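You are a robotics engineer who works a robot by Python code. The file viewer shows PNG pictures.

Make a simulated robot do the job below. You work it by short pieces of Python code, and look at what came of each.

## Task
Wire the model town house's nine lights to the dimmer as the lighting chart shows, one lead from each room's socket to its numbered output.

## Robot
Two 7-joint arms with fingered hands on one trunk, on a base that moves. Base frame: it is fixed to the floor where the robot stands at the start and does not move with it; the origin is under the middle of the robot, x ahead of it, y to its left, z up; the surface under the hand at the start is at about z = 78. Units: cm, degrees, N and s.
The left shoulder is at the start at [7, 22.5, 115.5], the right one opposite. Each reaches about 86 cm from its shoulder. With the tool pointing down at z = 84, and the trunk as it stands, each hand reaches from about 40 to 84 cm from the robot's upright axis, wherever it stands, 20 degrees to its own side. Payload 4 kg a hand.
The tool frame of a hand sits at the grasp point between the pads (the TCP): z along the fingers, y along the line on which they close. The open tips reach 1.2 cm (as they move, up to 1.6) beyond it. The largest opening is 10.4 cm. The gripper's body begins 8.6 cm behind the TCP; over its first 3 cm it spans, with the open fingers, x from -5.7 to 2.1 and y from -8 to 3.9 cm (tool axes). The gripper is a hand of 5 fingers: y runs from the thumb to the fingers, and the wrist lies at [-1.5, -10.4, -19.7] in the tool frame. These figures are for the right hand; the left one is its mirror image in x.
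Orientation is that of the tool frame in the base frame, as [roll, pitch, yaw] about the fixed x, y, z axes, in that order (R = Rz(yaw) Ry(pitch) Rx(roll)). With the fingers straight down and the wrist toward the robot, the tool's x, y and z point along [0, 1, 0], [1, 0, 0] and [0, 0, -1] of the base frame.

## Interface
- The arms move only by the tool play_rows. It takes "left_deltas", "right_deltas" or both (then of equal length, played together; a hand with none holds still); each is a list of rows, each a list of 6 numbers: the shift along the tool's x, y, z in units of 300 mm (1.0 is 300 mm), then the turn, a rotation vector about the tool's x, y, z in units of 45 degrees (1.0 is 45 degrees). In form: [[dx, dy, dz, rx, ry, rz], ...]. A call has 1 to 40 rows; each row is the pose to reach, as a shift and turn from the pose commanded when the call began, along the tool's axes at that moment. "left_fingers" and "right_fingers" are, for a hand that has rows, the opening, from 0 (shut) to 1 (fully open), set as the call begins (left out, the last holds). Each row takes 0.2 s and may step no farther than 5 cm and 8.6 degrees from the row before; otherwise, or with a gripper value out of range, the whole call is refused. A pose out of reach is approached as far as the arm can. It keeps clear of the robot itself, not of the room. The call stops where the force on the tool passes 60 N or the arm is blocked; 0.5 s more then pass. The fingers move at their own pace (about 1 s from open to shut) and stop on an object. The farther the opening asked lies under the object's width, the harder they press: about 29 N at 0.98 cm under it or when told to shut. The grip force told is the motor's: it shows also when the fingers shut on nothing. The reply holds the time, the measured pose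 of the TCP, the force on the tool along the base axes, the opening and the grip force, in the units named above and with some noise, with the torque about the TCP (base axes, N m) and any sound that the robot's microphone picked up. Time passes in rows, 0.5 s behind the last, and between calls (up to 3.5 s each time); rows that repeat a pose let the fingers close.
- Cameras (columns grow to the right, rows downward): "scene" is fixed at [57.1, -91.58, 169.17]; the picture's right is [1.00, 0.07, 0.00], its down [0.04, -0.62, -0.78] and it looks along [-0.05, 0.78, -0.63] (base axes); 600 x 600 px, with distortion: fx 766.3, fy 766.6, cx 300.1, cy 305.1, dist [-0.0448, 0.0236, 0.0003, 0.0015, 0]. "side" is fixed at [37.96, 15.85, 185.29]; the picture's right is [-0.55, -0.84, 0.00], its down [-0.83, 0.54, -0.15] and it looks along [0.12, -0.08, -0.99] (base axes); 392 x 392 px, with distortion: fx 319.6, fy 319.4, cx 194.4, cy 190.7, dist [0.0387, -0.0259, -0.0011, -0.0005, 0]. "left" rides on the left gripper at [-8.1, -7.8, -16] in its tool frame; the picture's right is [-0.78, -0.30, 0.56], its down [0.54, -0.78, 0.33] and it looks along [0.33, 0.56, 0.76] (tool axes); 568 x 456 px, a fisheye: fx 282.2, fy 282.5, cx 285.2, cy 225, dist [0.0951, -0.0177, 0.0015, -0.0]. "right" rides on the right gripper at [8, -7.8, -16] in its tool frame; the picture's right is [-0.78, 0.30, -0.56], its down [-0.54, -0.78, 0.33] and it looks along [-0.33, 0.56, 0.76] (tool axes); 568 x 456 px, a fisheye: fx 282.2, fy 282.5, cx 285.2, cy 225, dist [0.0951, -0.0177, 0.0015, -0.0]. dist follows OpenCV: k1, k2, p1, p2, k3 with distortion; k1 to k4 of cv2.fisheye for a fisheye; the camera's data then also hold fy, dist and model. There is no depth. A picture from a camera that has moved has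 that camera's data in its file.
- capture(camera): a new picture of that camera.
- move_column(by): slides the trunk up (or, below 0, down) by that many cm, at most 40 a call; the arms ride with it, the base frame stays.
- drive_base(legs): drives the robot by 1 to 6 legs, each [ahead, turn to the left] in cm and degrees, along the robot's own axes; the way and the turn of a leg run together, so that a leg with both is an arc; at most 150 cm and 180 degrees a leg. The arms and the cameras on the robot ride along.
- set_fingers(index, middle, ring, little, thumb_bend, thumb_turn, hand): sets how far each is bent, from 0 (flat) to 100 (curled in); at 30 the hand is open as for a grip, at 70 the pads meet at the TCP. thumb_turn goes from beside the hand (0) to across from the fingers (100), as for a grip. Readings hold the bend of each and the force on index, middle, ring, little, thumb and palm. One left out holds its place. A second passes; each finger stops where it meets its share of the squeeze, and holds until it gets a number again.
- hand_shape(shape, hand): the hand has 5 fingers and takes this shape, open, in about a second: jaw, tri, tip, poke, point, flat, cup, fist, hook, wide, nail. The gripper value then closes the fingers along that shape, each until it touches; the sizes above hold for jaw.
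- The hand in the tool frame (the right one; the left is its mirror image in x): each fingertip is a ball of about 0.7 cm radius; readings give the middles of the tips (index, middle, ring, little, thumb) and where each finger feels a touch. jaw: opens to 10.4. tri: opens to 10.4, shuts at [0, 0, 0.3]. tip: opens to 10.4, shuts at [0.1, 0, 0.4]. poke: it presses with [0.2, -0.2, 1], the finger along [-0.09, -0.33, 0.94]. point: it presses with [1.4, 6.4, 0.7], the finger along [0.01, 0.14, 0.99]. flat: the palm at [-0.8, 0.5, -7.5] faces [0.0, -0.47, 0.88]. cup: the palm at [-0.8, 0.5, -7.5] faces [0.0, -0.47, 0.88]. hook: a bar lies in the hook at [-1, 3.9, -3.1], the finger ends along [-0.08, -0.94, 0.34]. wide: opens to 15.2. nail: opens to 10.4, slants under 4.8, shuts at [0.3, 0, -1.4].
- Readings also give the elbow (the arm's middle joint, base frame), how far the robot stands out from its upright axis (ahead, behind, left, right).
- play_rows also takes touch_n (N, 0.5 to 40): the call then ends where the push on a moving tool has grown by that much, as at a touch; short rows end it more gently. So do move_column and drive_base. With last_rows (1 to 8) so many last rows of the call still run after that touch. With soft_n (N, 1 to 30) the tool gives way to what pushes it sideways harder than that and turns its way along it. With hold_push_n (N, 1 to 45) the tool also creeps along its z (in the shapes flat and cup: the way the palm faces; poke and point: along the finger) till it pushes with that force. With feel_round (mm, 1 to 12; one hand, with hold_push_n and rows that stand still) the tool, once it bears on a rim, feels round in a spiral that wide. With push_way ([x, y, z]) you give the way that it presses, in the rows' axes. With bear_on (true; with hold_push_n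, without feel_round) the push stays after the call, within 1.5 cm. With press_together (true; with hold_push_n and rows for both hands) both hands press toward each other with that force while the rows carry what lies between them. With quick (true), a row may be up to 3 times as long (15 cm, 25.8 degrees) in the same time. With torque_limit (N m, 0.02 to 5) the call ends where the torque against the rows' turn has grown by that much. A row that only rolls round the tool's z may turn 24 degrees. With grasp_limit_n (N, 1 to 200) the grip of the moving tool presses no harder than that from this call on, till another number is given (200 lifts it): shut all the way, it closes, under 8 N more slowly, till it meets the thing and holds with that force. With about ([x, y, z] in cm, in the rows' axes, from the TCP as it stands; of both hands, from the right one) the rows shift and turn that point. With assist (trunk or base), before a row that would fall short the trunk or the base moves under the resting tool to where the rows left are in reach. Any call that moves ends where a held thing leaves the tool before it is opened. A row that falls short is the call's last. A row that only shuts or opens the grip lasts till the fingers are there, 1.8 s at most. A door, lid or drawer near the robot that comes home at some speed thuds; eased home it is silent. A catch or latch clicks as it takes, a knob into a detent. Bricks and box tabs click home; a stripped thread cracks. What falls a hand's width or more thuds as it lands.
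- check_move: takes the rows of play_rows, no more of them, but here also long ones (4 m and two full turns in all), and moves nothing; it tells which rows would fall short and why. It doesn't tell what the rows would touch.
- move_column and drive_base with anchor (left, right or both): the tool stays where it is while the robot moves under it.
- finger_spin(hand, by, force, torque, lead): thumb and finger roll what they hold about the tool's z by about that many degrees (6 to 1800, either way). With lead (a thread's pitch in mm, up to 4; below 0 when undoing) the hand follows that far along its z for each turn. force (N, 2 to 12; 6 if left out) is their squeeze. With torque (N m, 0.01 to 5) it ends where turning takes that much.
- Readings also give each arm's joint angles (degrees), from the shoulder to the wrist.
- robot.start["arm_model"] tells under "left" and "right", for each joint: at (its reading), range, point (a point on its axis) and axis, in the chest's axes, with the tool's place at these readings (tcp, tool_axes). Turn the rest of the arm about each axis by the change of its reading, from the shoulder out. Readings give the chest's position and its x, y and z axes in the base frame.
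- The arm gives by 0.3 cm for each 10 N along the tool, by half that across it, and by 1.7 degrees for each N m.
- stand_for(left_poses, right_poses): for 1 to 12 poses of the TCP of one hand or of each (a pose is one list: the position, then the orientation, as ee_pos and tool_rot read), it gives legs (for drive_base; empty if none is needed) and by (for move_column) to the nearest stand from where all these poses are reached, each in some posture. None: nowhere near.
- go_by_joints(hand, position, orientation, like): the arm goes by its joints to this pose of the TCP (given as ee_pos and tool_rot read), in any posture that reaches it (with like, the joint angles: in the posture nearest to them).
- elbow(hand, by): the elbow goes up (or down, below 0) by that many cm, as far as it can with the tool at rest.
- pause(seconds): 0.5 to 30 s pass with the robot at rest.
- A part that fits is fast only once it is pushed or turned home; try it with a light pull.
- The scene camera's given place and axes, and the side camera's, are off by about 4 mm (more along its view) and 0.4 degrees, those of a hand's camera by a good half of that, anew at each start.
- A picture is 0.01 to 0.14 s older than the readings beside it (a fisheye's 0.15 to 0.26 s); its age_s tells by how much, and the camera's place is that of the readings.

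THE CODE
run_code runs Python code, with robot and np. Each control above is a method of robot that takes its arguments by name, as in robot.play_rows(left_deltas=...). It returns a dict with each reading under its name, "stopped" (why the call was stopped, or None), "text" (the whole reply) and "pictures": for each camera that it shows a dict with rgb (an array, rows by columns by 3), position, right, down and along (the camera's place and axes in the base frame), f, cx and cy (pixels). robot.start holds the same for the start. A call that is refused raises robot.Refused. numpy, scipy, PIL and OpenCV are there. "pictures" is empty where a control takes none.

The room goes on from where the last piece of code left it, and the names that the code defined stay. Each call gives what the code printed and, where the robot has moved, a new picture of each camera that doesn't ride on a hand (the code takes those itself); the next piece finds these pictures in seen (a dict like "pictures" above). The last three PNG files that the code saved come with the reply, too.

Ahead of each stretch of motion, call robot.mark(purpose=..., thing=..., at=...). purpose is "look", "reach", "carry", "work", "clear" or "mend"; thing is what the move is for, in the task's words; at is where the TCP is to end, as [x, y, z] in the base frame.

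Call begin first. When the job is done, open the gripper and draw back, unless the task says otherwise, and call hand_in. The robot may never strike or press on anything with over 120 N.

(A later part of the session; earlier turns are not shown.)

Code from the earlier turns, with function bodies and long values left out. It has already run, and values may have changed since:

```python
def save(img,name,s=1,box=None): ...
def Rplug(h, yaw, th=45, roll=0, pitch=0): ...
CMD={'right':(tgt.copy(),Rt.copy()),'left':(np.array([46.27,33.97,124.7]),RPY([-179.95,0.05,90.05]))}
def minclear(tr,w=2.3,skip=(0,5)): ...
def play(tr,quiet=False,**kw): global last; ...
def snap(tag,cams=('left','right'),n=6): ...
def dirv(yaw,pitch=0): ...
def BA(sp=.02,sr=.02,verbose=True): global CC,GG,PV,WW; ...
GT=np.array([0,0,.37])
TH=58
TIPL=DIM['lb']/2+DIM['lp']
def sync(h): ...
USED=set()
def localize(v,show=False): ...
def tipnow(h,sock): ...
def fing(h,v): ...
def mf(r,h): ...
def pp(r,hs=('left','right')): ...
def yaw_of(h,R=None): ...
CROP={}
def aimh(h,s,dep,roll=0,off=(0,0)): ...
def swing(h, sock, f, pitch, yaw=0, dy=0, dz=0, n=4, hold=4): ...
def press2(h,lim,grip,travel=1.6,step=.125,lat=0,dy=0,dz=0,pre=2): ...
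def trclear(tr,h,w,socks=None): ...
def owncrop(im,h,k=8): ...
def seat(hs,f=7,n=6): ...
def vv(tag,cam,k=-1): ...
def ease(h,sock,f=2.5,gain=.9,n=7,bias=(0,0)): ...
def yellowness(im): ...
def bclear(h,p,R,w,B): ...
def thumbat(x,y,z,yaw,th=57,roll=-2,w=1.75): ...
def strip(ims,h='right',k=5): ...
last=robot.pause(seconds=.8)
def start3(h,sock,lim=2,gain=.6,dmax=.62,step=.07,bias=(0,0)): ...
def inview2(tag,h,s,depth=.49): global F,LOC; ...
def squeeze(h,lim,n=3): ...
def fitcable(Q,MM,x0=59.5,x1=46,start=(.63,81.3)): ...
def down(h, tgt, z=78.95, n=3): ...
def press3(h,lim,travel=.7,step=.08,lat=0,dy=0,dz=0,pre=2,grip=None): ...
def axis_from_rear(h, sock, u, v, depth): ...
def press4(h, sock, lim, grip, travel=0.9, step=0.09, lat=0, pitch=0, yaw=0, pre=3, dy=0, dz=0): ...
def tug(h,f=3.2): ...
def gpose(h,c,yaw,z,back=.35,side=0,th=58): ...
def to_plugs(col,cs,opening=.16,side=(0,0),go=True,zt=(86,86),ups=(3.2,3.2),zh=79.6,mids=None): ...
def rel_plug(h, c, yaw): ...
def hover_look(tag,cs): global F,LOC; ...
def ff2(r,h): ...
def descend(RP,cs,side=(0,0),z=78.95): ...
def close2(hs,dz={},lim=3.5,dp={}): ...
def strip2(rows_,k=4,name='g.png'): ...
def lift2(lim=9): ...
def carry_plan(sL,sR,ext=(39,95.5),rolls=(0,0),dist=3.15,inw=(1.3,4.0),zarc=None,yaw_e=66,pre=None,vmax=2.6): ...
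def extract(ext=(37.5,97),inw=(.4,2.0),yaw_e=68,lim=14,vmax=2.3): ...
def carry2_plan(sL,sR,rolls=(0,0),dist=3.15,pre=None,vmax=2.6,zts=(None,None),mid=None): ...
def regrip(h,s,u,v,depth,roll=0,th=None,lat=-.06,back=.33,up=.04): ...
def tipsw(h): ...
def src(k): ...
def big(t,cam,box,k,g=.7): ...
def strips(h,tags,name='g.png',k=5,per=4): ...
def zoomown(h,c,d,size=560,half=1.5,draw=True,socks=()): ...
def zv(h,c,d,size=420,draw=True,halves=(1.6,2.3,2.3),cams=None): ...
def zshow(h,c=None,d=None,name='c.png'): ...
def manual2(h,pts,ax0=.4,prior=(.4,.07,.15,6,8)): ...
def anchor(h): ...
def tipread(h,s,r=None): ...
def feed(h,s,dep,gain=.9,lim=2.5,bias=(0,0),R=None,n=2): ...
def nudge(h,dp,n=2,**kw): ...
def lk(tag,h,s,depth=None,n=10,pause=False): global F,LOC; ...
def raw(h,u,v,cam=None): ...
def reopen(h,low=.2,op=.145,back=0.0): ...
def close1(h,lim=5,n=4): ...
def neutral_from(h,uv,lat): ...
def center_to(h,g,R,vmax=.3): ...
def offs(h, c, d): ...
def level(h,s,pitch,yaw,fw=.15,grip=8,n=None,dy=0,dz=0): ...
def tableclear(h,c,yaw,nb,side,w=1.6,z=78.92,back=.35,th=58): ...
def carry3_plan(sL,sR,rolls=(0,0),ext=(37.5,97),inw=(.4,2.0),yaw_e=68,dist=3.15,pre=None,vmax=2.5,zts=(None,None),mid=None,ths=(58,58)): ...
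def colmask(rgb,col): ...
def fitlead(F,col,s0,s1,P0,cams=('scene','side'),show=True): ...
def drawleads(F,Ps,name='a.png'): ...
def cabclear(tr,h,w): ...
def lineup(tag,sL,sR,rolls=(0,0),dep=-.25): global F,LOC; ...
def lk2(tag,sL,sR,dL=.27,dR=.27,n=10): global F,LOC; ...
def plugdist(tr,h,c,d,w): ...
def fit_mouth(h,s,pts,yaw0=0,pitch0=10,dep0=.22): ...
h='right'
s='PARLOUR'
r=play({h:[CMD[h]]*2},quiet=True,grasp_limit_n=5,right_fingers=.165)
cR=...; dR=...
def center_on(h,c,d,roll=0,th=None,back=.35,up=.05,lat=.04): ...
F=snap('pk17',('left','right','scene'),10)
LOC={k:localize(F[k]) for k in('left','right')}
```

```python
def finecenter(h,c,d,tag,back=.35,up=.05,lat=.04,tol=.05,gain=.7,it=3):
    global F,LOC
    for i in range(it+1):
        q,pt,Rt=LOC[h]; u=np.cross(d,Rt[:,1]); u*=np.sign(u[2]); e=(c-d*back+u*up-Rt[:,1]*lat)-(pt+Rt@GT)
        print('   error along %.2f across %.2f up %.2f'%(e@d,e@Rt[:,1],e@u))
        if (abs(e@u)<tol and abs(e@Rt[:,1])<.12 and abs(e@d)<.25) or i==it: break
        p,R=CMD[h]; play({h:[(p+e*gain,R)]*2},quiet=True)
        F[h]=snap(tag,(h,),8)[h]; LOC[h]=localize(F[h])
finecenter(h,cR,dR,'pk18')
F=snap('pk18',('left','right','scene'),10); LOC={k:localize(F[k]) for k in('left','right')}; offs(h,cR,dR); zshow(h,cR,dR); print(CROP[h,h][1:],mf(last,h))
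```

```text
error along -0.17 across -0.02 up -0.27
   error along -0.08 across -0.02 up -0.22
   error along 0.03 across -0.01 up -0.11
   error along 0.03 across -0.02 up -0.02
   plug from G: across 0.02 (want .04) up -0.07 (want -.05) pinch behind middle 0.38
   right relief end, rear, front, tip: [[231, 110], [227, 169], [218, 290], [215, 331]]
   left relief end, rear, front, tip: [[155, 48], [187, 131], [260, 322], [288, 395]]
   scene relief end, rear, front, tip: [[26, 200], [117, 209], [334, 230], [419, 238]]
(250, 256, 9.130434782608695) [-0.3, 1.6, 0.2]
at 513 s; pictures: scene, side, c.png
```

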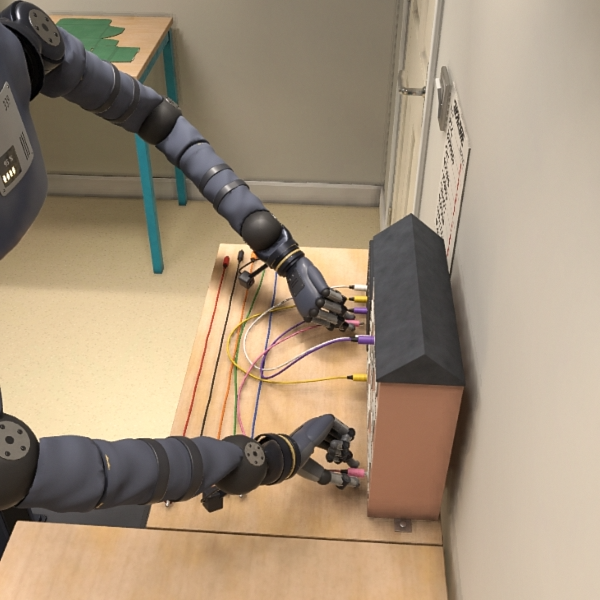

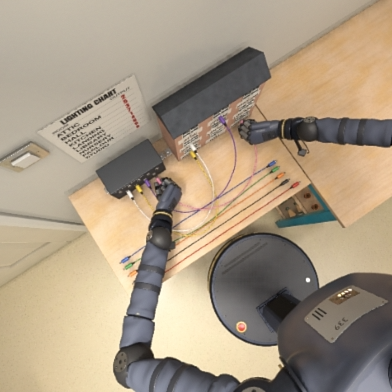

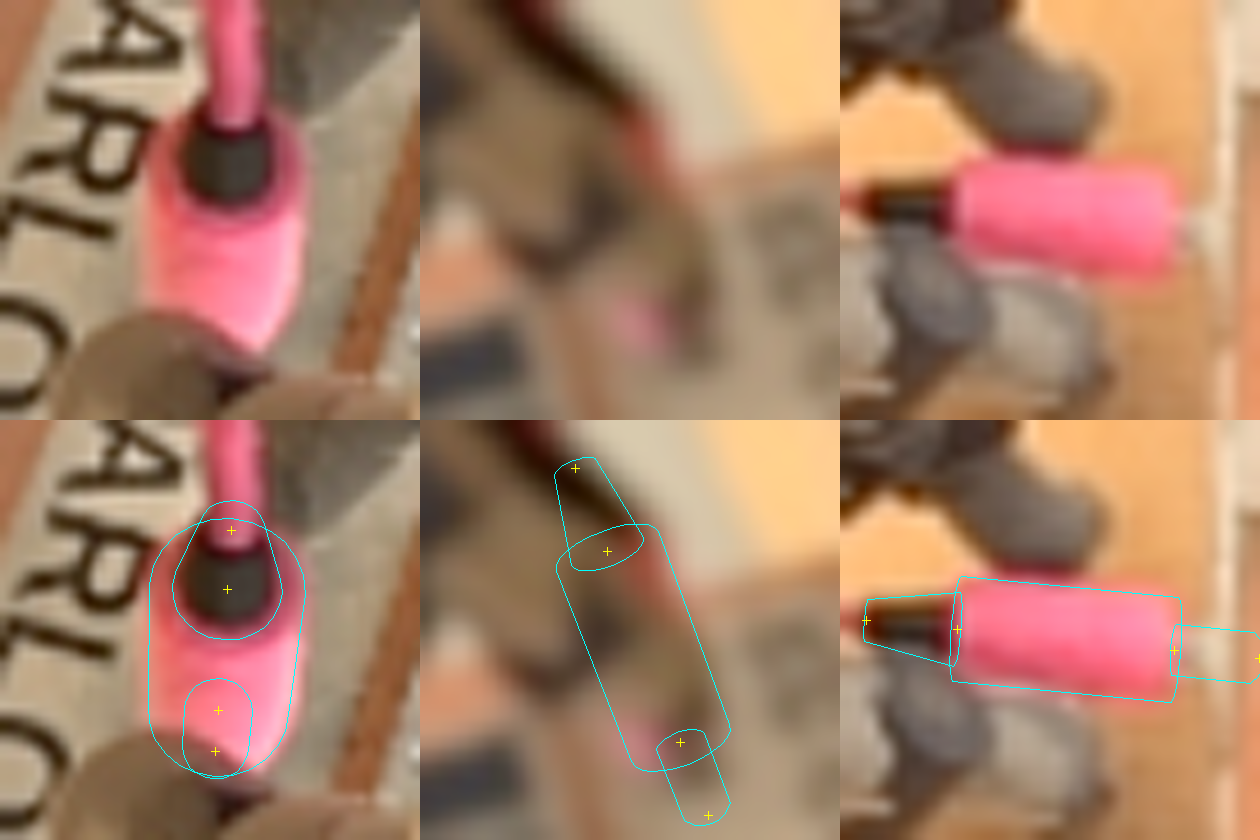

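```python
def home(h,s,pitch=0,yaw=0,dy=0,dz=0,lat=None,close=True,first=6.5):
    lat=(.1 if h=='left' else 0) if lat is None else lat
    robot.mark(purpose='work',thing=f'push the plug home into {"output "+str(s) if isinstance(s,int) else "the "+s.lower()+" socket"}',at=list(CMD[h][0]+[.65,0,0]))
    if close: close1(h)
    r=press4(h,s,first,13,travel=1.0,step=.1,lat=lat,pitch=pitch,yaw=yaw,pre=max(2,int(np.ceil(np.hypot(pitch,yaw)/3))),dy=dy,dz=dz)
    if 'snap' not in r['text'] and min(ff2(r,h))>5: r=press2(h,13,21,1.6,.125,lat=lat,pre=1)
    if 'snap' in r['text']:
        tug(h); USED.add(s); play({h:[(CMD[h][0]+[.15,0,0],CMD[h][1])]*2},quiet=True,**fing(h,.165)); return True
    play({h:[CMD[h]]},quiet=True,grasp_limit_n=5); return False
print(home(h,s,pitch=-5.4,yaw=-1))
lk('pk19',h,s,.95)
```

```text
right closed (5.3, 4.8) [-0.02, 0.37, -0.09]
right press: moved [ 0.28 -0.01 -0.44] F [-2.2, 1.3, -1.3] g 12.7 ff 14.1 12.9 ang [-13, 1] tips [0.08, 1.0, 0.44] [0.02, -1.16, 0.24] ['stopped in row 10 (right hand): the force on the tool changed by as mu']
right press: moved [0.46 0.12 0.02] F [-4.6, 0.7, -0.2] g 21.0 ff 20.8 20.6 ang [-26, -3] tips [0.08, 1.0, 0.44] [0.04, -1.02, 0.28] ['heard: snap', 'stopped in row 13 (right hand): the force on the tool changed by as mu']
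right tug: force [2.65, 1.15, -0.18] pos [61.31, -19.49, 81.37]
True
right rigid tip [ 1.19  0.03 -0.05] tool [ 61.37 -19.44  81.45] reading [61.43, -19.4, 81.47] cmd [ 61.21 -19.31  81.46]
   right relief end, rear, front, tip: [[230, 112], [224, 171], [210, 292], [206, 333]]
   left relief end, rear, front, tip: [[183, 44], [205, 128], [256, 322], [275, 396]]
   scene relief end, rear, front, tip: [[20, 208], [111, 213], [330, 225], [416, 229]]
at 523 s; pictures: scene, side, c.png
```

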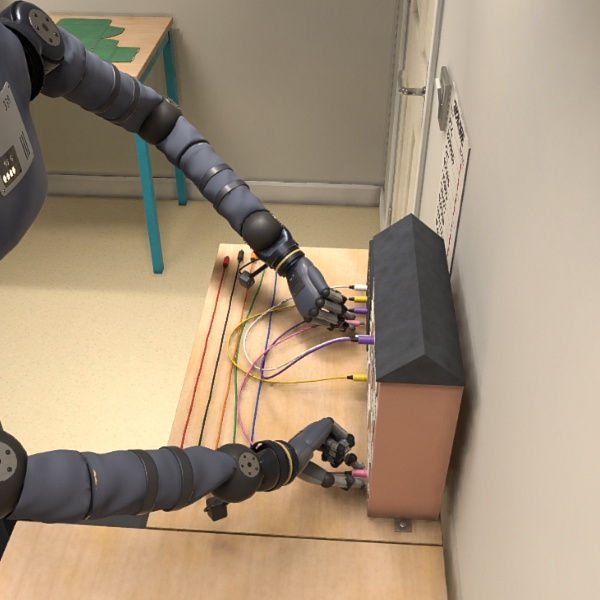

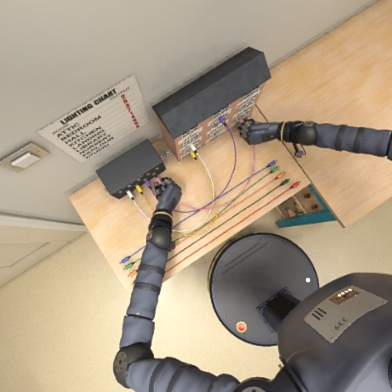

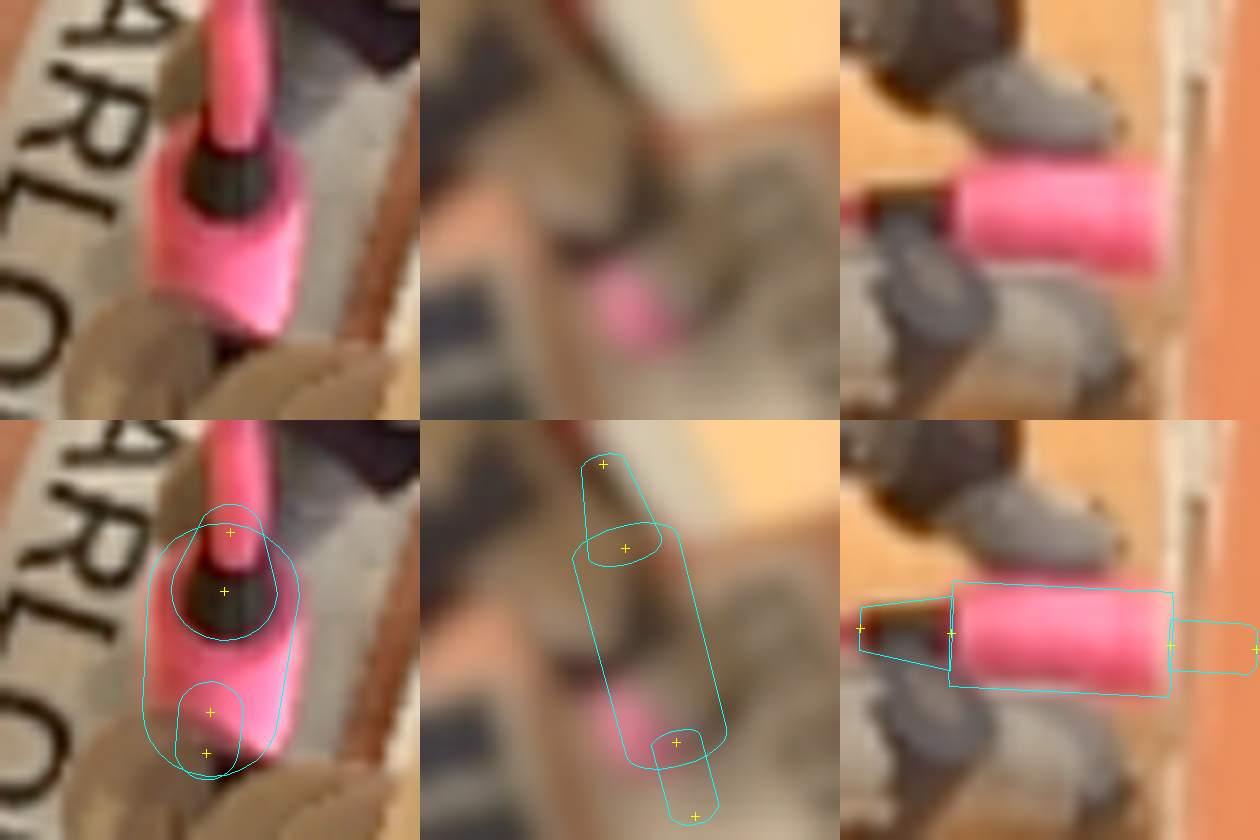

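```python
h='left'; s=9; sync(h); print(tipnow(h,s),ff2(last,h))
robot.mark(purpose='carry',thing='the pink plug: pin to output 9',at=list(aimh(h,s,-.25,4)[0]))
lineup('pk20',9,None,(4,0)); print(CROP[h,h][1:])
```

```text
[-0.54  0.1  -0.37] (6.0, 6.0)
left tip [-0.3   0.06 -0.1 ] tool [59.91 15.03 81.5 ] cmd [59.96 14.97 81.6 ] reading [59.86, 15.04, 81.57] (6.0, 5.9)
   left relief end, rear, front, tip: [[204, 114], [213, 170], [233, 285], [240, 325]]
   right relief end, rear, front, tip: [[265, 41], [246, 125], [202, 318], [185, 391]]
   scene relief end, rear, front, tip: [[26, 213], [116, 217], [332, 227], [418, 231]]
(269, 253, 9.130434782608695)
at 524 s; pictures: scene, side, b.png
```

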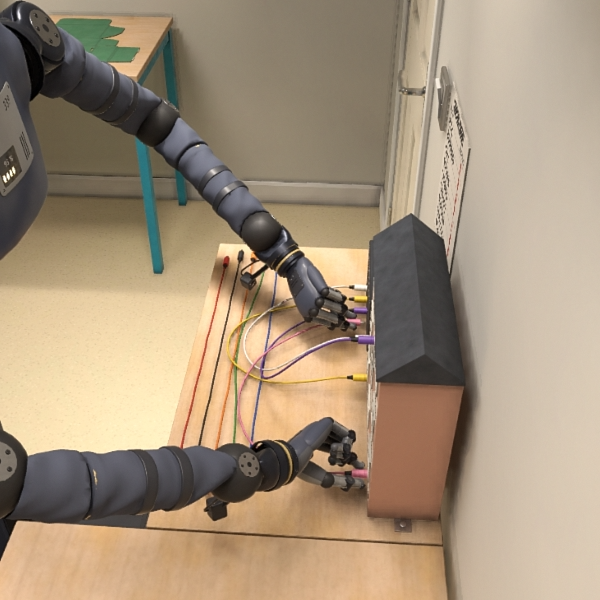

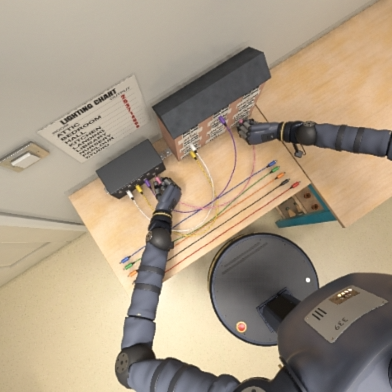

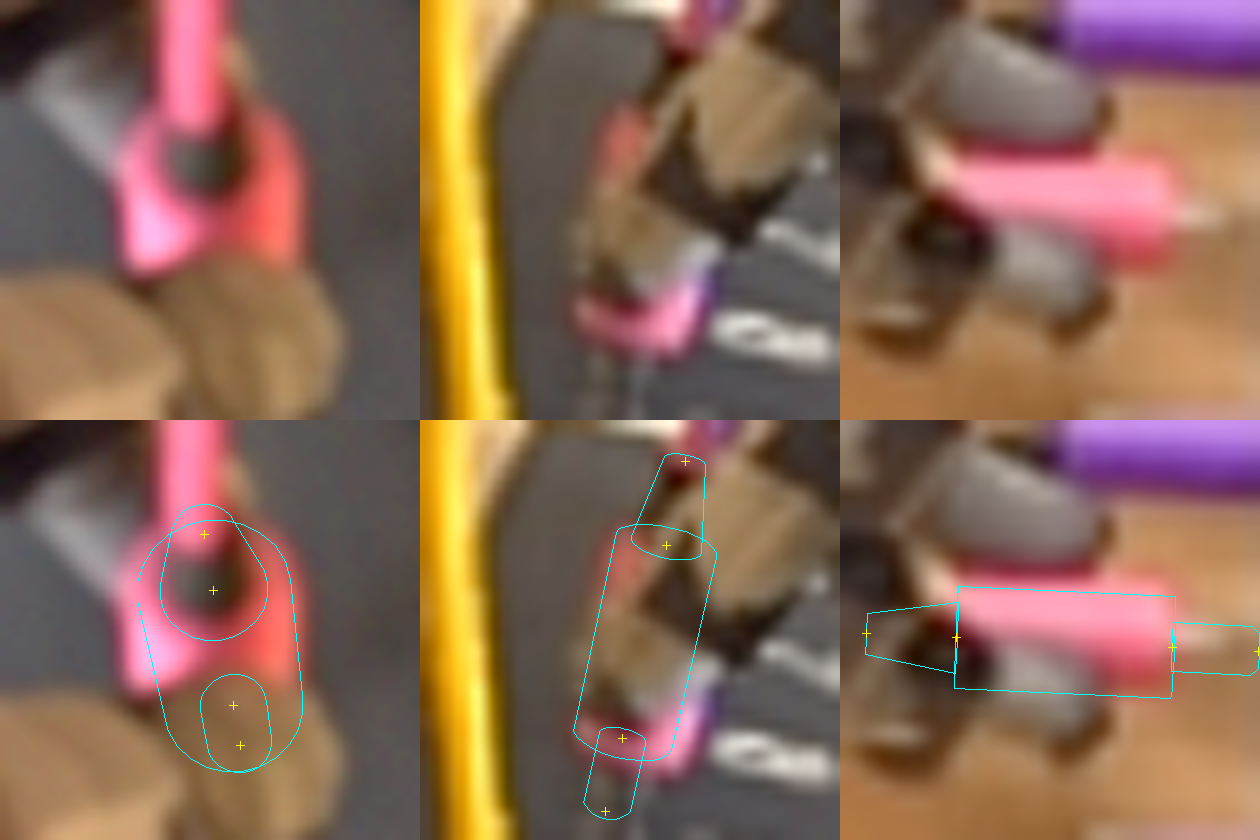

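```python
robot.mark(purpose='work',thing='start the pink plug in output 9',at=list(CMD[h][0]+[.6,0,.08]))
print(start3(h,s,lim=2.4,gain=.85,dmax=.56,step=.08))
lk('pk21',h,s,.26); print(CROP[h,h][1:],mf(last,h))
```

```text
left start: row depth 0.32 depth by reading 0.34 moved [ 0.64 -0.03  0.19] F [-0.3, 0.8, -0.9] ff 6.6 7.4 tips [-0.09, 1.22, 0.51] [0.02, -1.02, 0.39] the force on the tool changed by as much as w
(np.float64(0.32), np.float64(0.3400000000000006))
left rigid tip [ 0.23 -0.08  0.08] tool [60.44 14.89 81.68] reading [60.5, 15.01, 81.76] cmd [60.64 14.92 81.68]
   left relief end, rear, front, tip: [[201, 121], [210, 177], [227, 291], [234, 330]]
   right relief end, rear, front, tip: [[261, 40], [242, 122], [199, 313], [182, 386]]
   scene relief end, rear, front, tip: [[28, 212], [118, 216], [335, 226], [421, 230]]
(271, 253, 9.130434782608695) [-0.3, 0.8, -0.9]
at 526 s; pictures: scene, side, c.png
```

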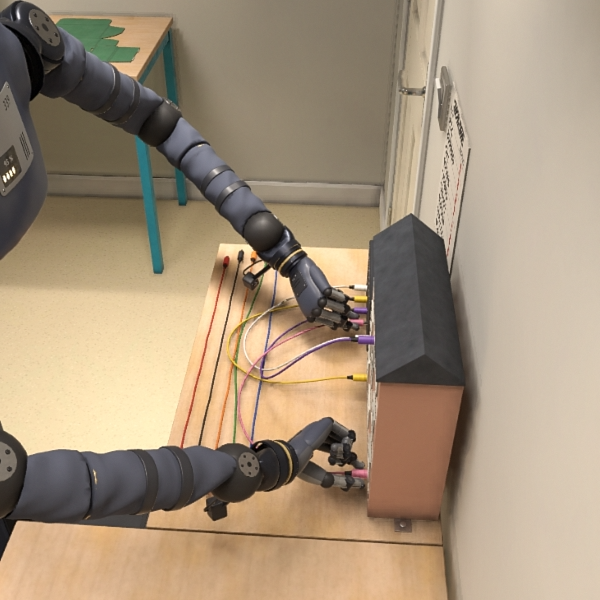

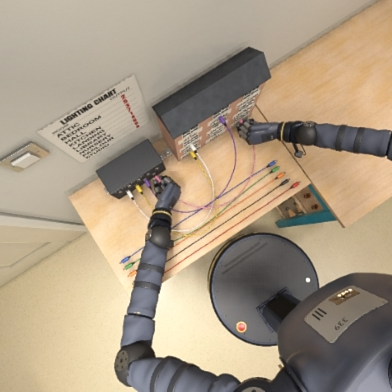

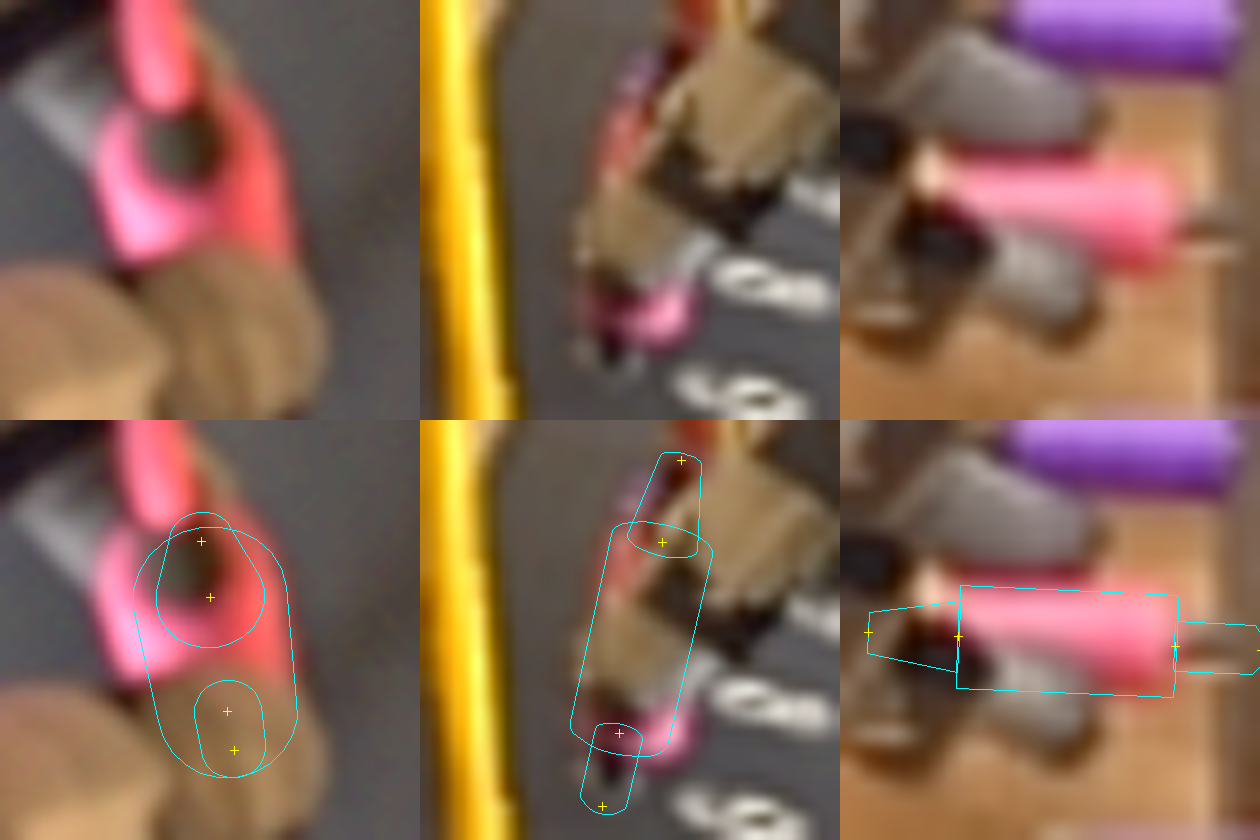

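```python
c,d=fit_mouth(h,s,[('left',-1.2,185,152,3),('left',-2.2,160,90,8),('scene',1.2,331,218,4)],3,-3,.21)
r=nudge(h,[.2,.14,-.1],n=3)
lk('pk22',h,s,.26); print(CROP[h,h][1:])
```

```text
res [-0.4  0.1  0.7 -0.2  0.   0.1  0.1  0.1 -0.   0.1 -0.1] c [61.12 14.9  81.17] yaw,pitch 4.3 -1.9 depth 0.21 rear-axis [-0.24  0.1 ]
left nudge [0.2, 0.14, -0.1] F [-2.62, -0.02, -0.26] ff (9.8, 9.8) None []
left rigid tip [ 0.27  0.02 -0.01] tool [60.48 14.99 81.59] reading [60.56, 15.03, 81.75] cmd [60.84 15.06 81.58]
   left relief end, rear, front, tip: [[203, 120], [212, 176], [232, 292], [238, 332]]
   right relief end, rear, front, tip: [[259, 41], [240, 123], [197, 314], [180, 387]]
   scene relief end, rear, front, tip: [[28, 212], [118, 216], [335, 226], [421, 230]]
(269, 252, 9.130434782608695)
at 527 s; pictures: scene, side, c.png
```

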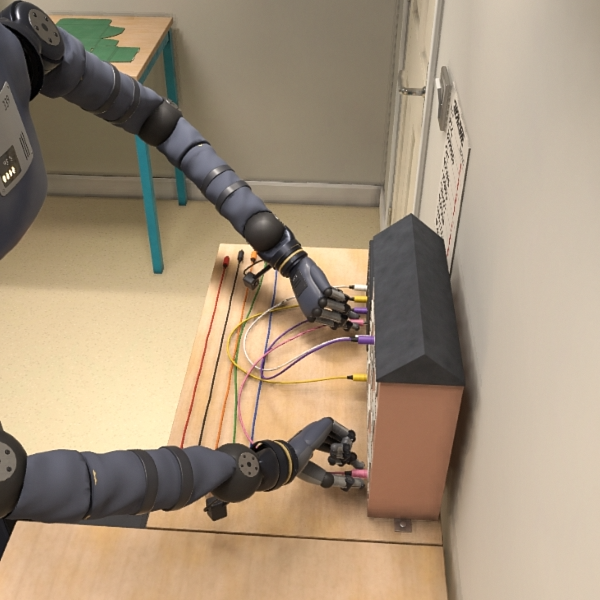

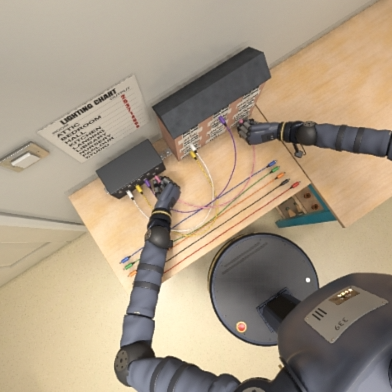

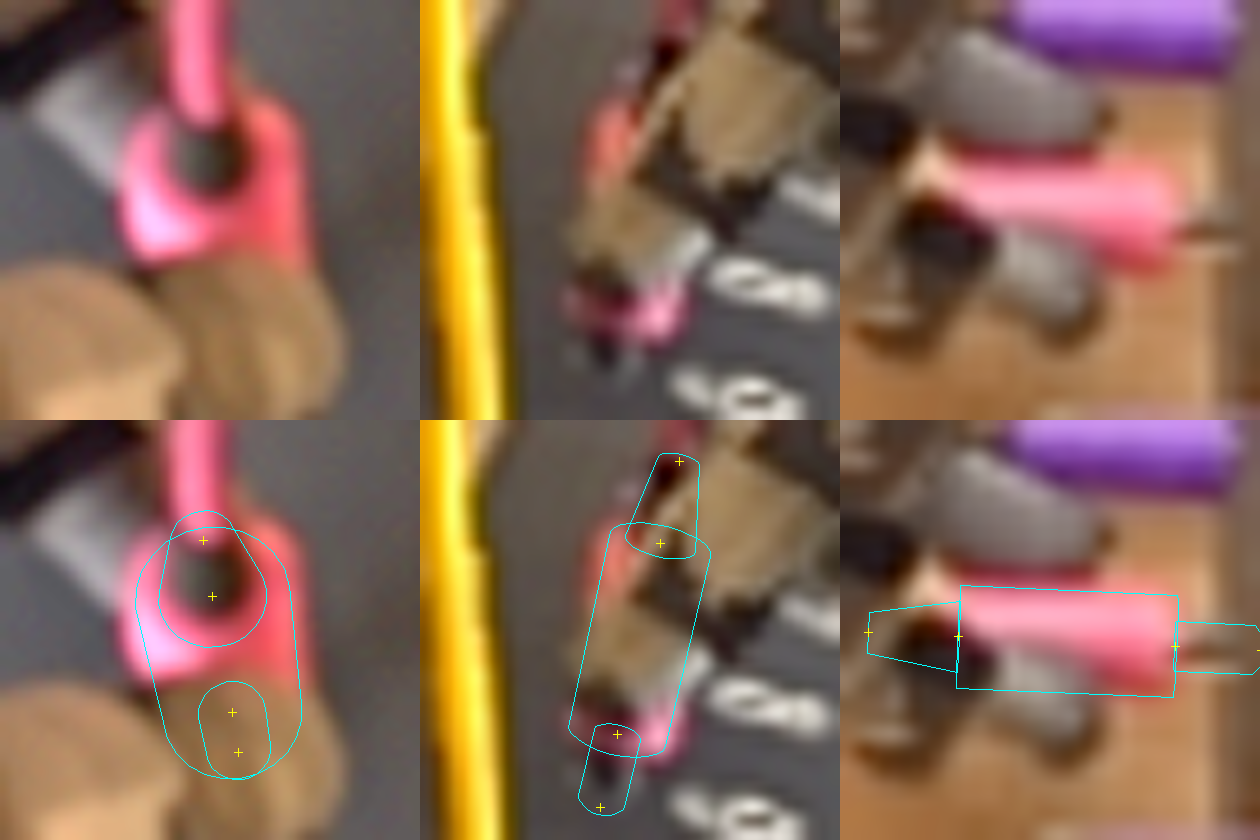

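```python
reopen(h,low=.3,back=.12)
lk('pk23',h,s,.24); print(CROP[h,h][1:])
```

```text
left open 1.44 (0.0, 0.0)
left rigid tip [ 0.22  0.08 -0.31] tool [60.43 15.04 81.29] reading [60.41, 15.08, 81.23] cmd [60.72 15.06 81.28]
   left relief end, rear, front, tip: [[196, 114], [207, 169], [231, 283], [239, 322]]
   right relief end, rear, front, tip: [[262, 37], [243, 120], [199, 311], [183, 384]]
   scene relief end, rear, front, tip: [[26, 212], [116, 216], [333, 226], [419, 230]]
(265, 254, 9.130434782608695)
at 530 s; pictures: scene, side, c.png
```

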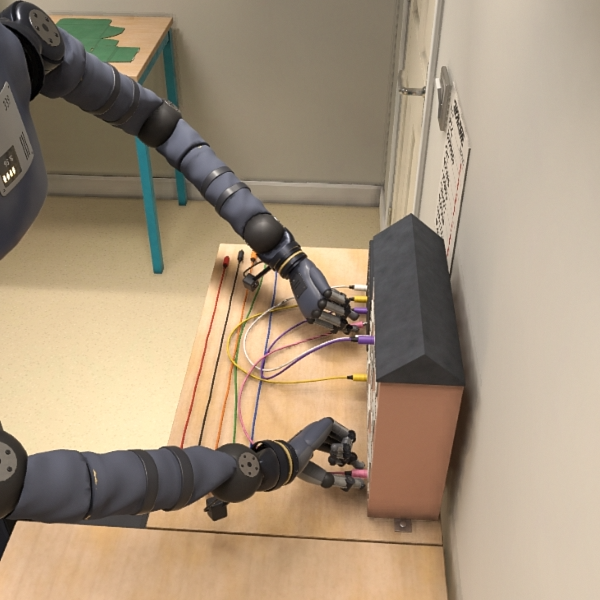

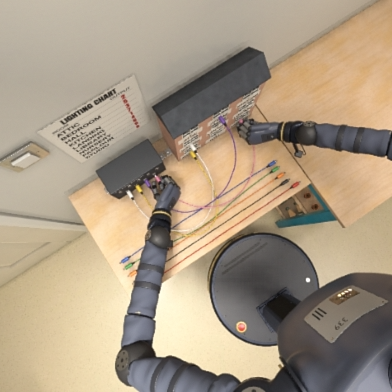

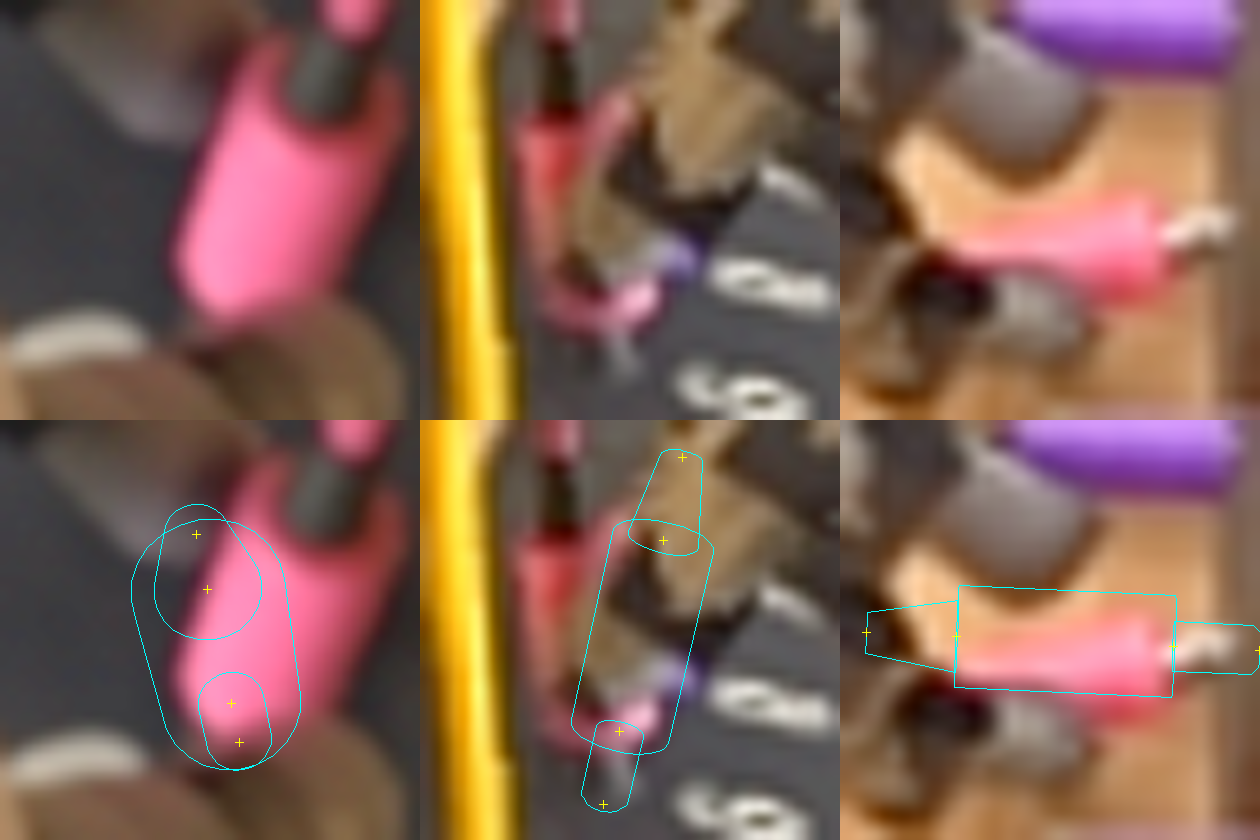

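```python
cL,dL=fit_mouth(h,s,[('left',-1.2,325,85,3),('left',-2.2,355,18,8),('left',1.2,257,272,8),('right',-1.2,140,125,10),('right',-2.2,138,42,10),('scene',1.2,325,246,4),('scene',1.9,385,224,6)],5,18,.16)
yw,pt_=np.degrees([np.arctan2(dL[1],dL[0]),np.arcsin(dL[2])]); R=Rplug(h,yw,63,4); g=cL-dL*.35
print(minclear({h:[(g-R@GT,R)]},1.5),trclear({h:[(g-R@GT,R)]},h,1.5),cabclear({h:[(g-R@GT,R)]},h,1.5))
center_on(h,cL,dL,roll=4,th=63)
F[h]=snap('pk24',(h,),8)[h]; LOC[h]=localize(F[h]); finecenter(h,cL,dL,'pk24',it=2)
F=snap('pk24',('left','right','scene'),10); LOC={k:localize(F[k]) for k in('left','right')}; offs(h,cL,dL); zshow(h,cL,dL); print(CROP[h,h][1:])
```

```text
res [ 0.3  0.4  0.3 -1.7  0.3 -1.6  1.6 -0.7  0.5 -0.6  0.9 -1.1  0.7  0.1  0.   0.1 -0.2 -0.  -0. ] c [61.18 14.86 80.43] yaw,pitch 5.7 19.1 depth 0.15 rear-axis [-0.31 -1.07]
{'left': {'dimmer': (2.63, 1, 0), 'table': (1.73, 25, 0)}} (0.46, 8, 'cable', 0) {'purple': (0.51, 0, [58.0, 18.0, 81.0])}
move G [ 0.09 -0.21 -0.74]
(0.1, 0.0)
   error along -0.05 across 0.07 up -0.15
   error along 0.06 across 0.06 up 0.06
   error along 0.01 across 0.05 up 0.02
   plug from G: across 0.09 (want .04) up -0.03 (want -.05) pinch behind middle 0.36
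   left relief end, rear, front, tip: [[262, 91], [236, 163], [183, 312], [165, 363]]
   right relief end, rear, front, tip: [[195, 46], [209, 128], [240, 318], [252, 390]]
   scene relief end, rear, front, tip: [[35, 285], [121, 260], [328, 202], [410, 179]]
(265, 252, 9.130434782608695)
at 532 s; pictures: scene, side, c.png
```

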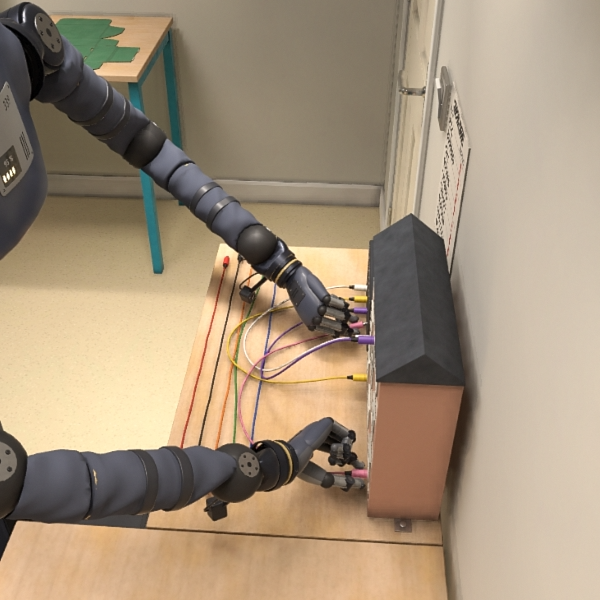

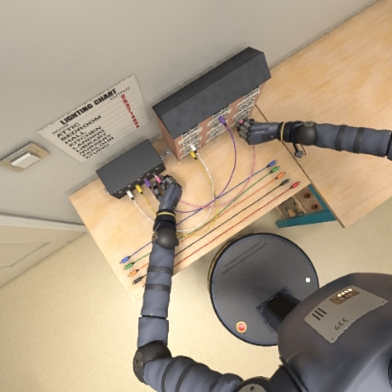

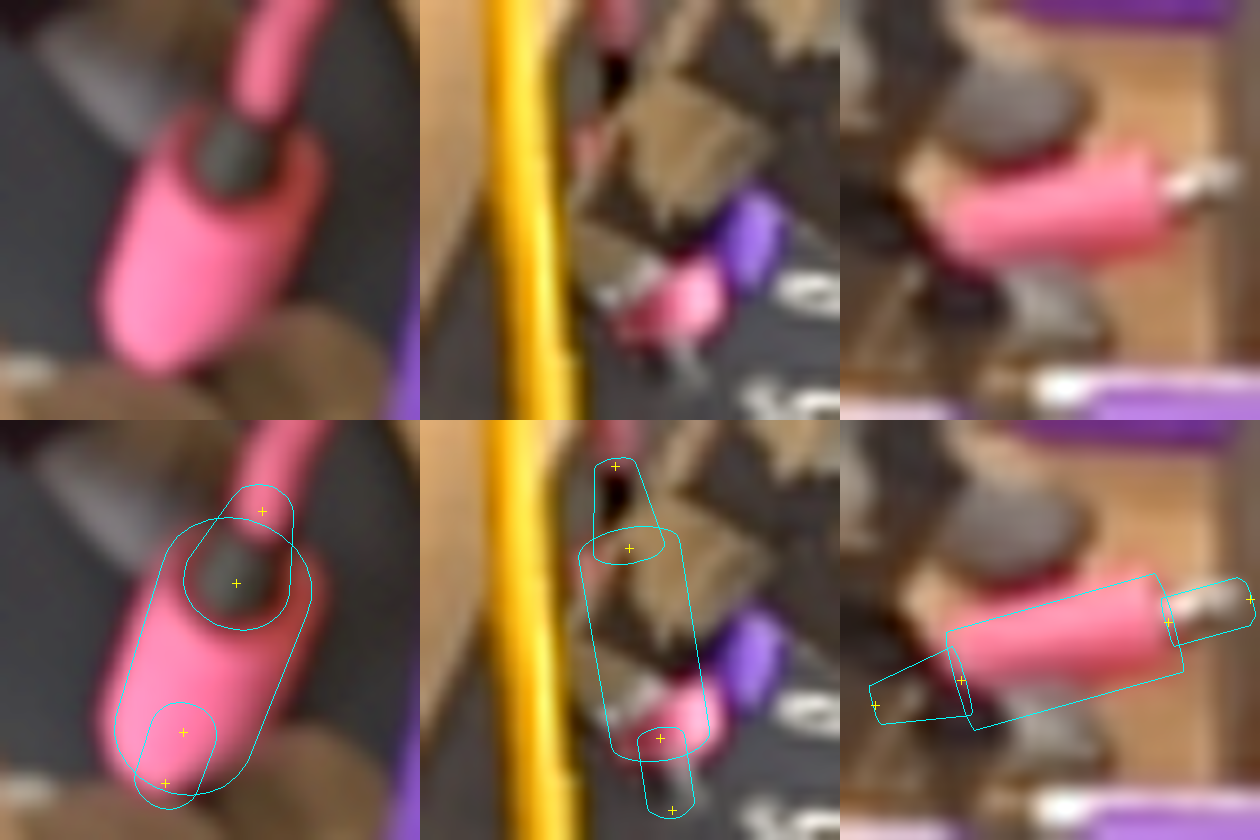

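```python
def swing2(h,s,c,d,th0,th1,roll=0,dep=None,push=.12,over=1.5,grip=7):
    # level a plug that droops in the mouth: the pinch goes round the mouth, the hand turns part of the way
    o=WW[s]+[.08,0,0]; q,pt,Rt=LOC[h]; G0=pt+Rt@GT; P0=c+d*((G0-c)@d); off=Rt.T@(P0-pt); L=np.linalg.norm(P0-o); d0=(o-P0)/L; err=CMD[h][0]-pt
    y0,p0=np.degrees([np.arctan2(d0[1],d0[0]),np.arcsin(d0[2])]); yh=yaw_of(h); tip=(c+d*TIPL-o)@d+.08; fw=max(0,.26-tip)+push
    n=max(2,int(np.ceil(np.hypot(y0,p0)/3.2))); tr=[]
    for i in range(1,n+1):
        u=i/n; R=Rplug(h,yh*(1-u),th0+(th1-th0)*u,roll); dd=dirv(y0*(1-u),p0*(1-u)-over*u*np.sign(p0)); tr.append((o-dd*(L-fw*min(1,.3+u))-R@off+err,R))
    r=play({h:tr+[tr[-1]]*2},quiet=True,grasp_limit_n=grip); print(h,'swing from',round(y0,1),round(p0,1),'forward',round(fw,2),'F',mf(r,h),ff2(r,h),r['stopped']); return r
close1(h); swing2(h,s,cL,dL,63,56,roll=4)
lk('pk25',h,s,.26); print(CROP[h,h][1:])
```

```text
left closed (5.1, 5.0) [-0.19, -0.01, -0.16]
left swing from 5.8 19.1 forward 0.23 F [-2.97, -0.23, -1.19] (6.8, 6.3) None
left rigid tip [ 0.34 -0.07 -0.47] tool [60.59 14.95 81.35] reading [60.51, 15.11, 81.32] cmd [60.66 14.99 81.37]
   left relief end, rear, front, tip: [[213, 104], [214, 167], [218, 294], [219, 338]]
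   right relief end, rear, front, tip: [[261, 39], [242, 122], [198, 313], [182, 386]]
   scene relief end, rear, front, tip: [[28, 212], [118, 216], [335, 226], [421, 230]]
(266, 254, 9.130434782608695)
at 536 s; pictures: scene, side, c.png
```

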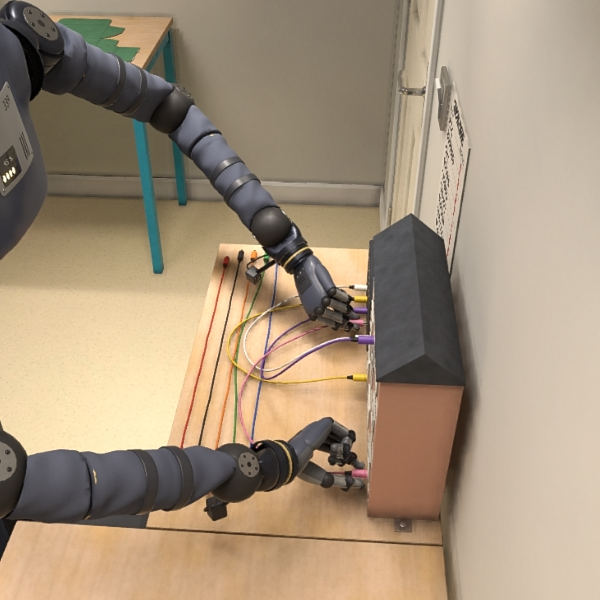

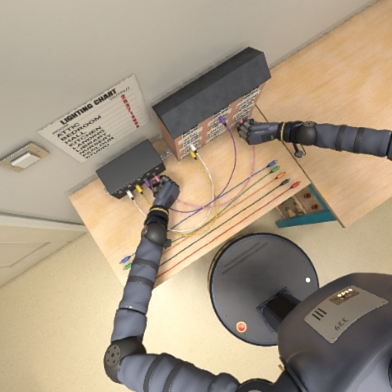

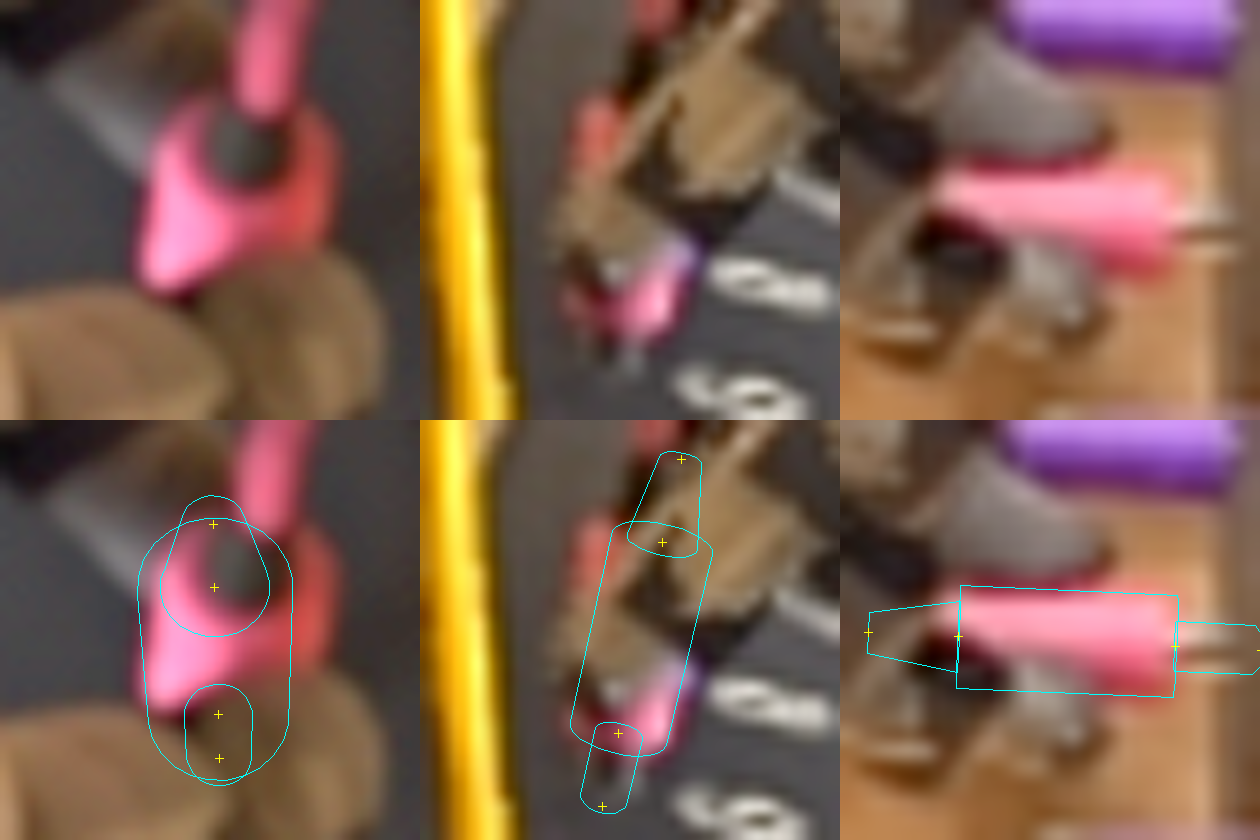

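```python
c,d=fit_mouth(h,s,[('left',-1.2,247,157,3),('left',-2.2,262,95,8),('scene',1.2,333,224,4)],0,4,.25); offs(h,c,d)
print(home(h,s,pitch=4,yaw=0,close=False,first=5.5))
lk('pk26',h,s,.95)
```

```text
res [ 0.3  0.1 -0.5 -0.3  0.1 -0.5 -0.   0.  -0.1 -0.3 -0.2] c [61.16 15.06 80.95] yaw,pitch -0.7 4.3 depth 0.24 rear-axis [ 0.02 -0.25]
   plug from G: across -0.09 (want .04) up -0.22 (want -.05) pinch behind middle 0.24
left press: moved [ 0.57 -0.16  0.24] F [-3.4, 0.8, -0.6] g 13.1 ff 13.5 13.4 ang [-1, 21] tips [-0.09, 1.05, 0.39] [-0.07, -1.16, 0.24] ['stopped in row 8 (left hand): the force on the tool changed by as much']
left press: moved [ 0.24  0.06 -0.01] F [-6.2, 0.2, 0.4] g 20.8 ff 21.5 21.4 ang [-15, 15] tips [-0.09, 0.89, 0.41] [0.01, -1.0, 0.3] ['heard: snap', 'stopped in row 13 (left hand): the force on the tool changed by as muc']
left tug: force [1.94, 0.51, -1.93] pos [60.89, 15.04, 81.51]
True
left rigid tip [ 0.68 -0.15 -0.42] tool [60.99 14.87 81.58] reading [60.96, 14.97, 81.54] cmd [60.99 14.9  81.55]
   left relief end, rear, front, tip: [[232, 102], [224, 165], [205, 296], [199, 340]]
   right relief end, rear, front, tip: [[265, 34], [245, 121], [199, 321], [182, 398]]
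   scene relief end, rear, front, tip: [[26, 215], [116, 219], [332, 229], [418, 233]]
at 543 s; pictures: scene, side, c.png
```

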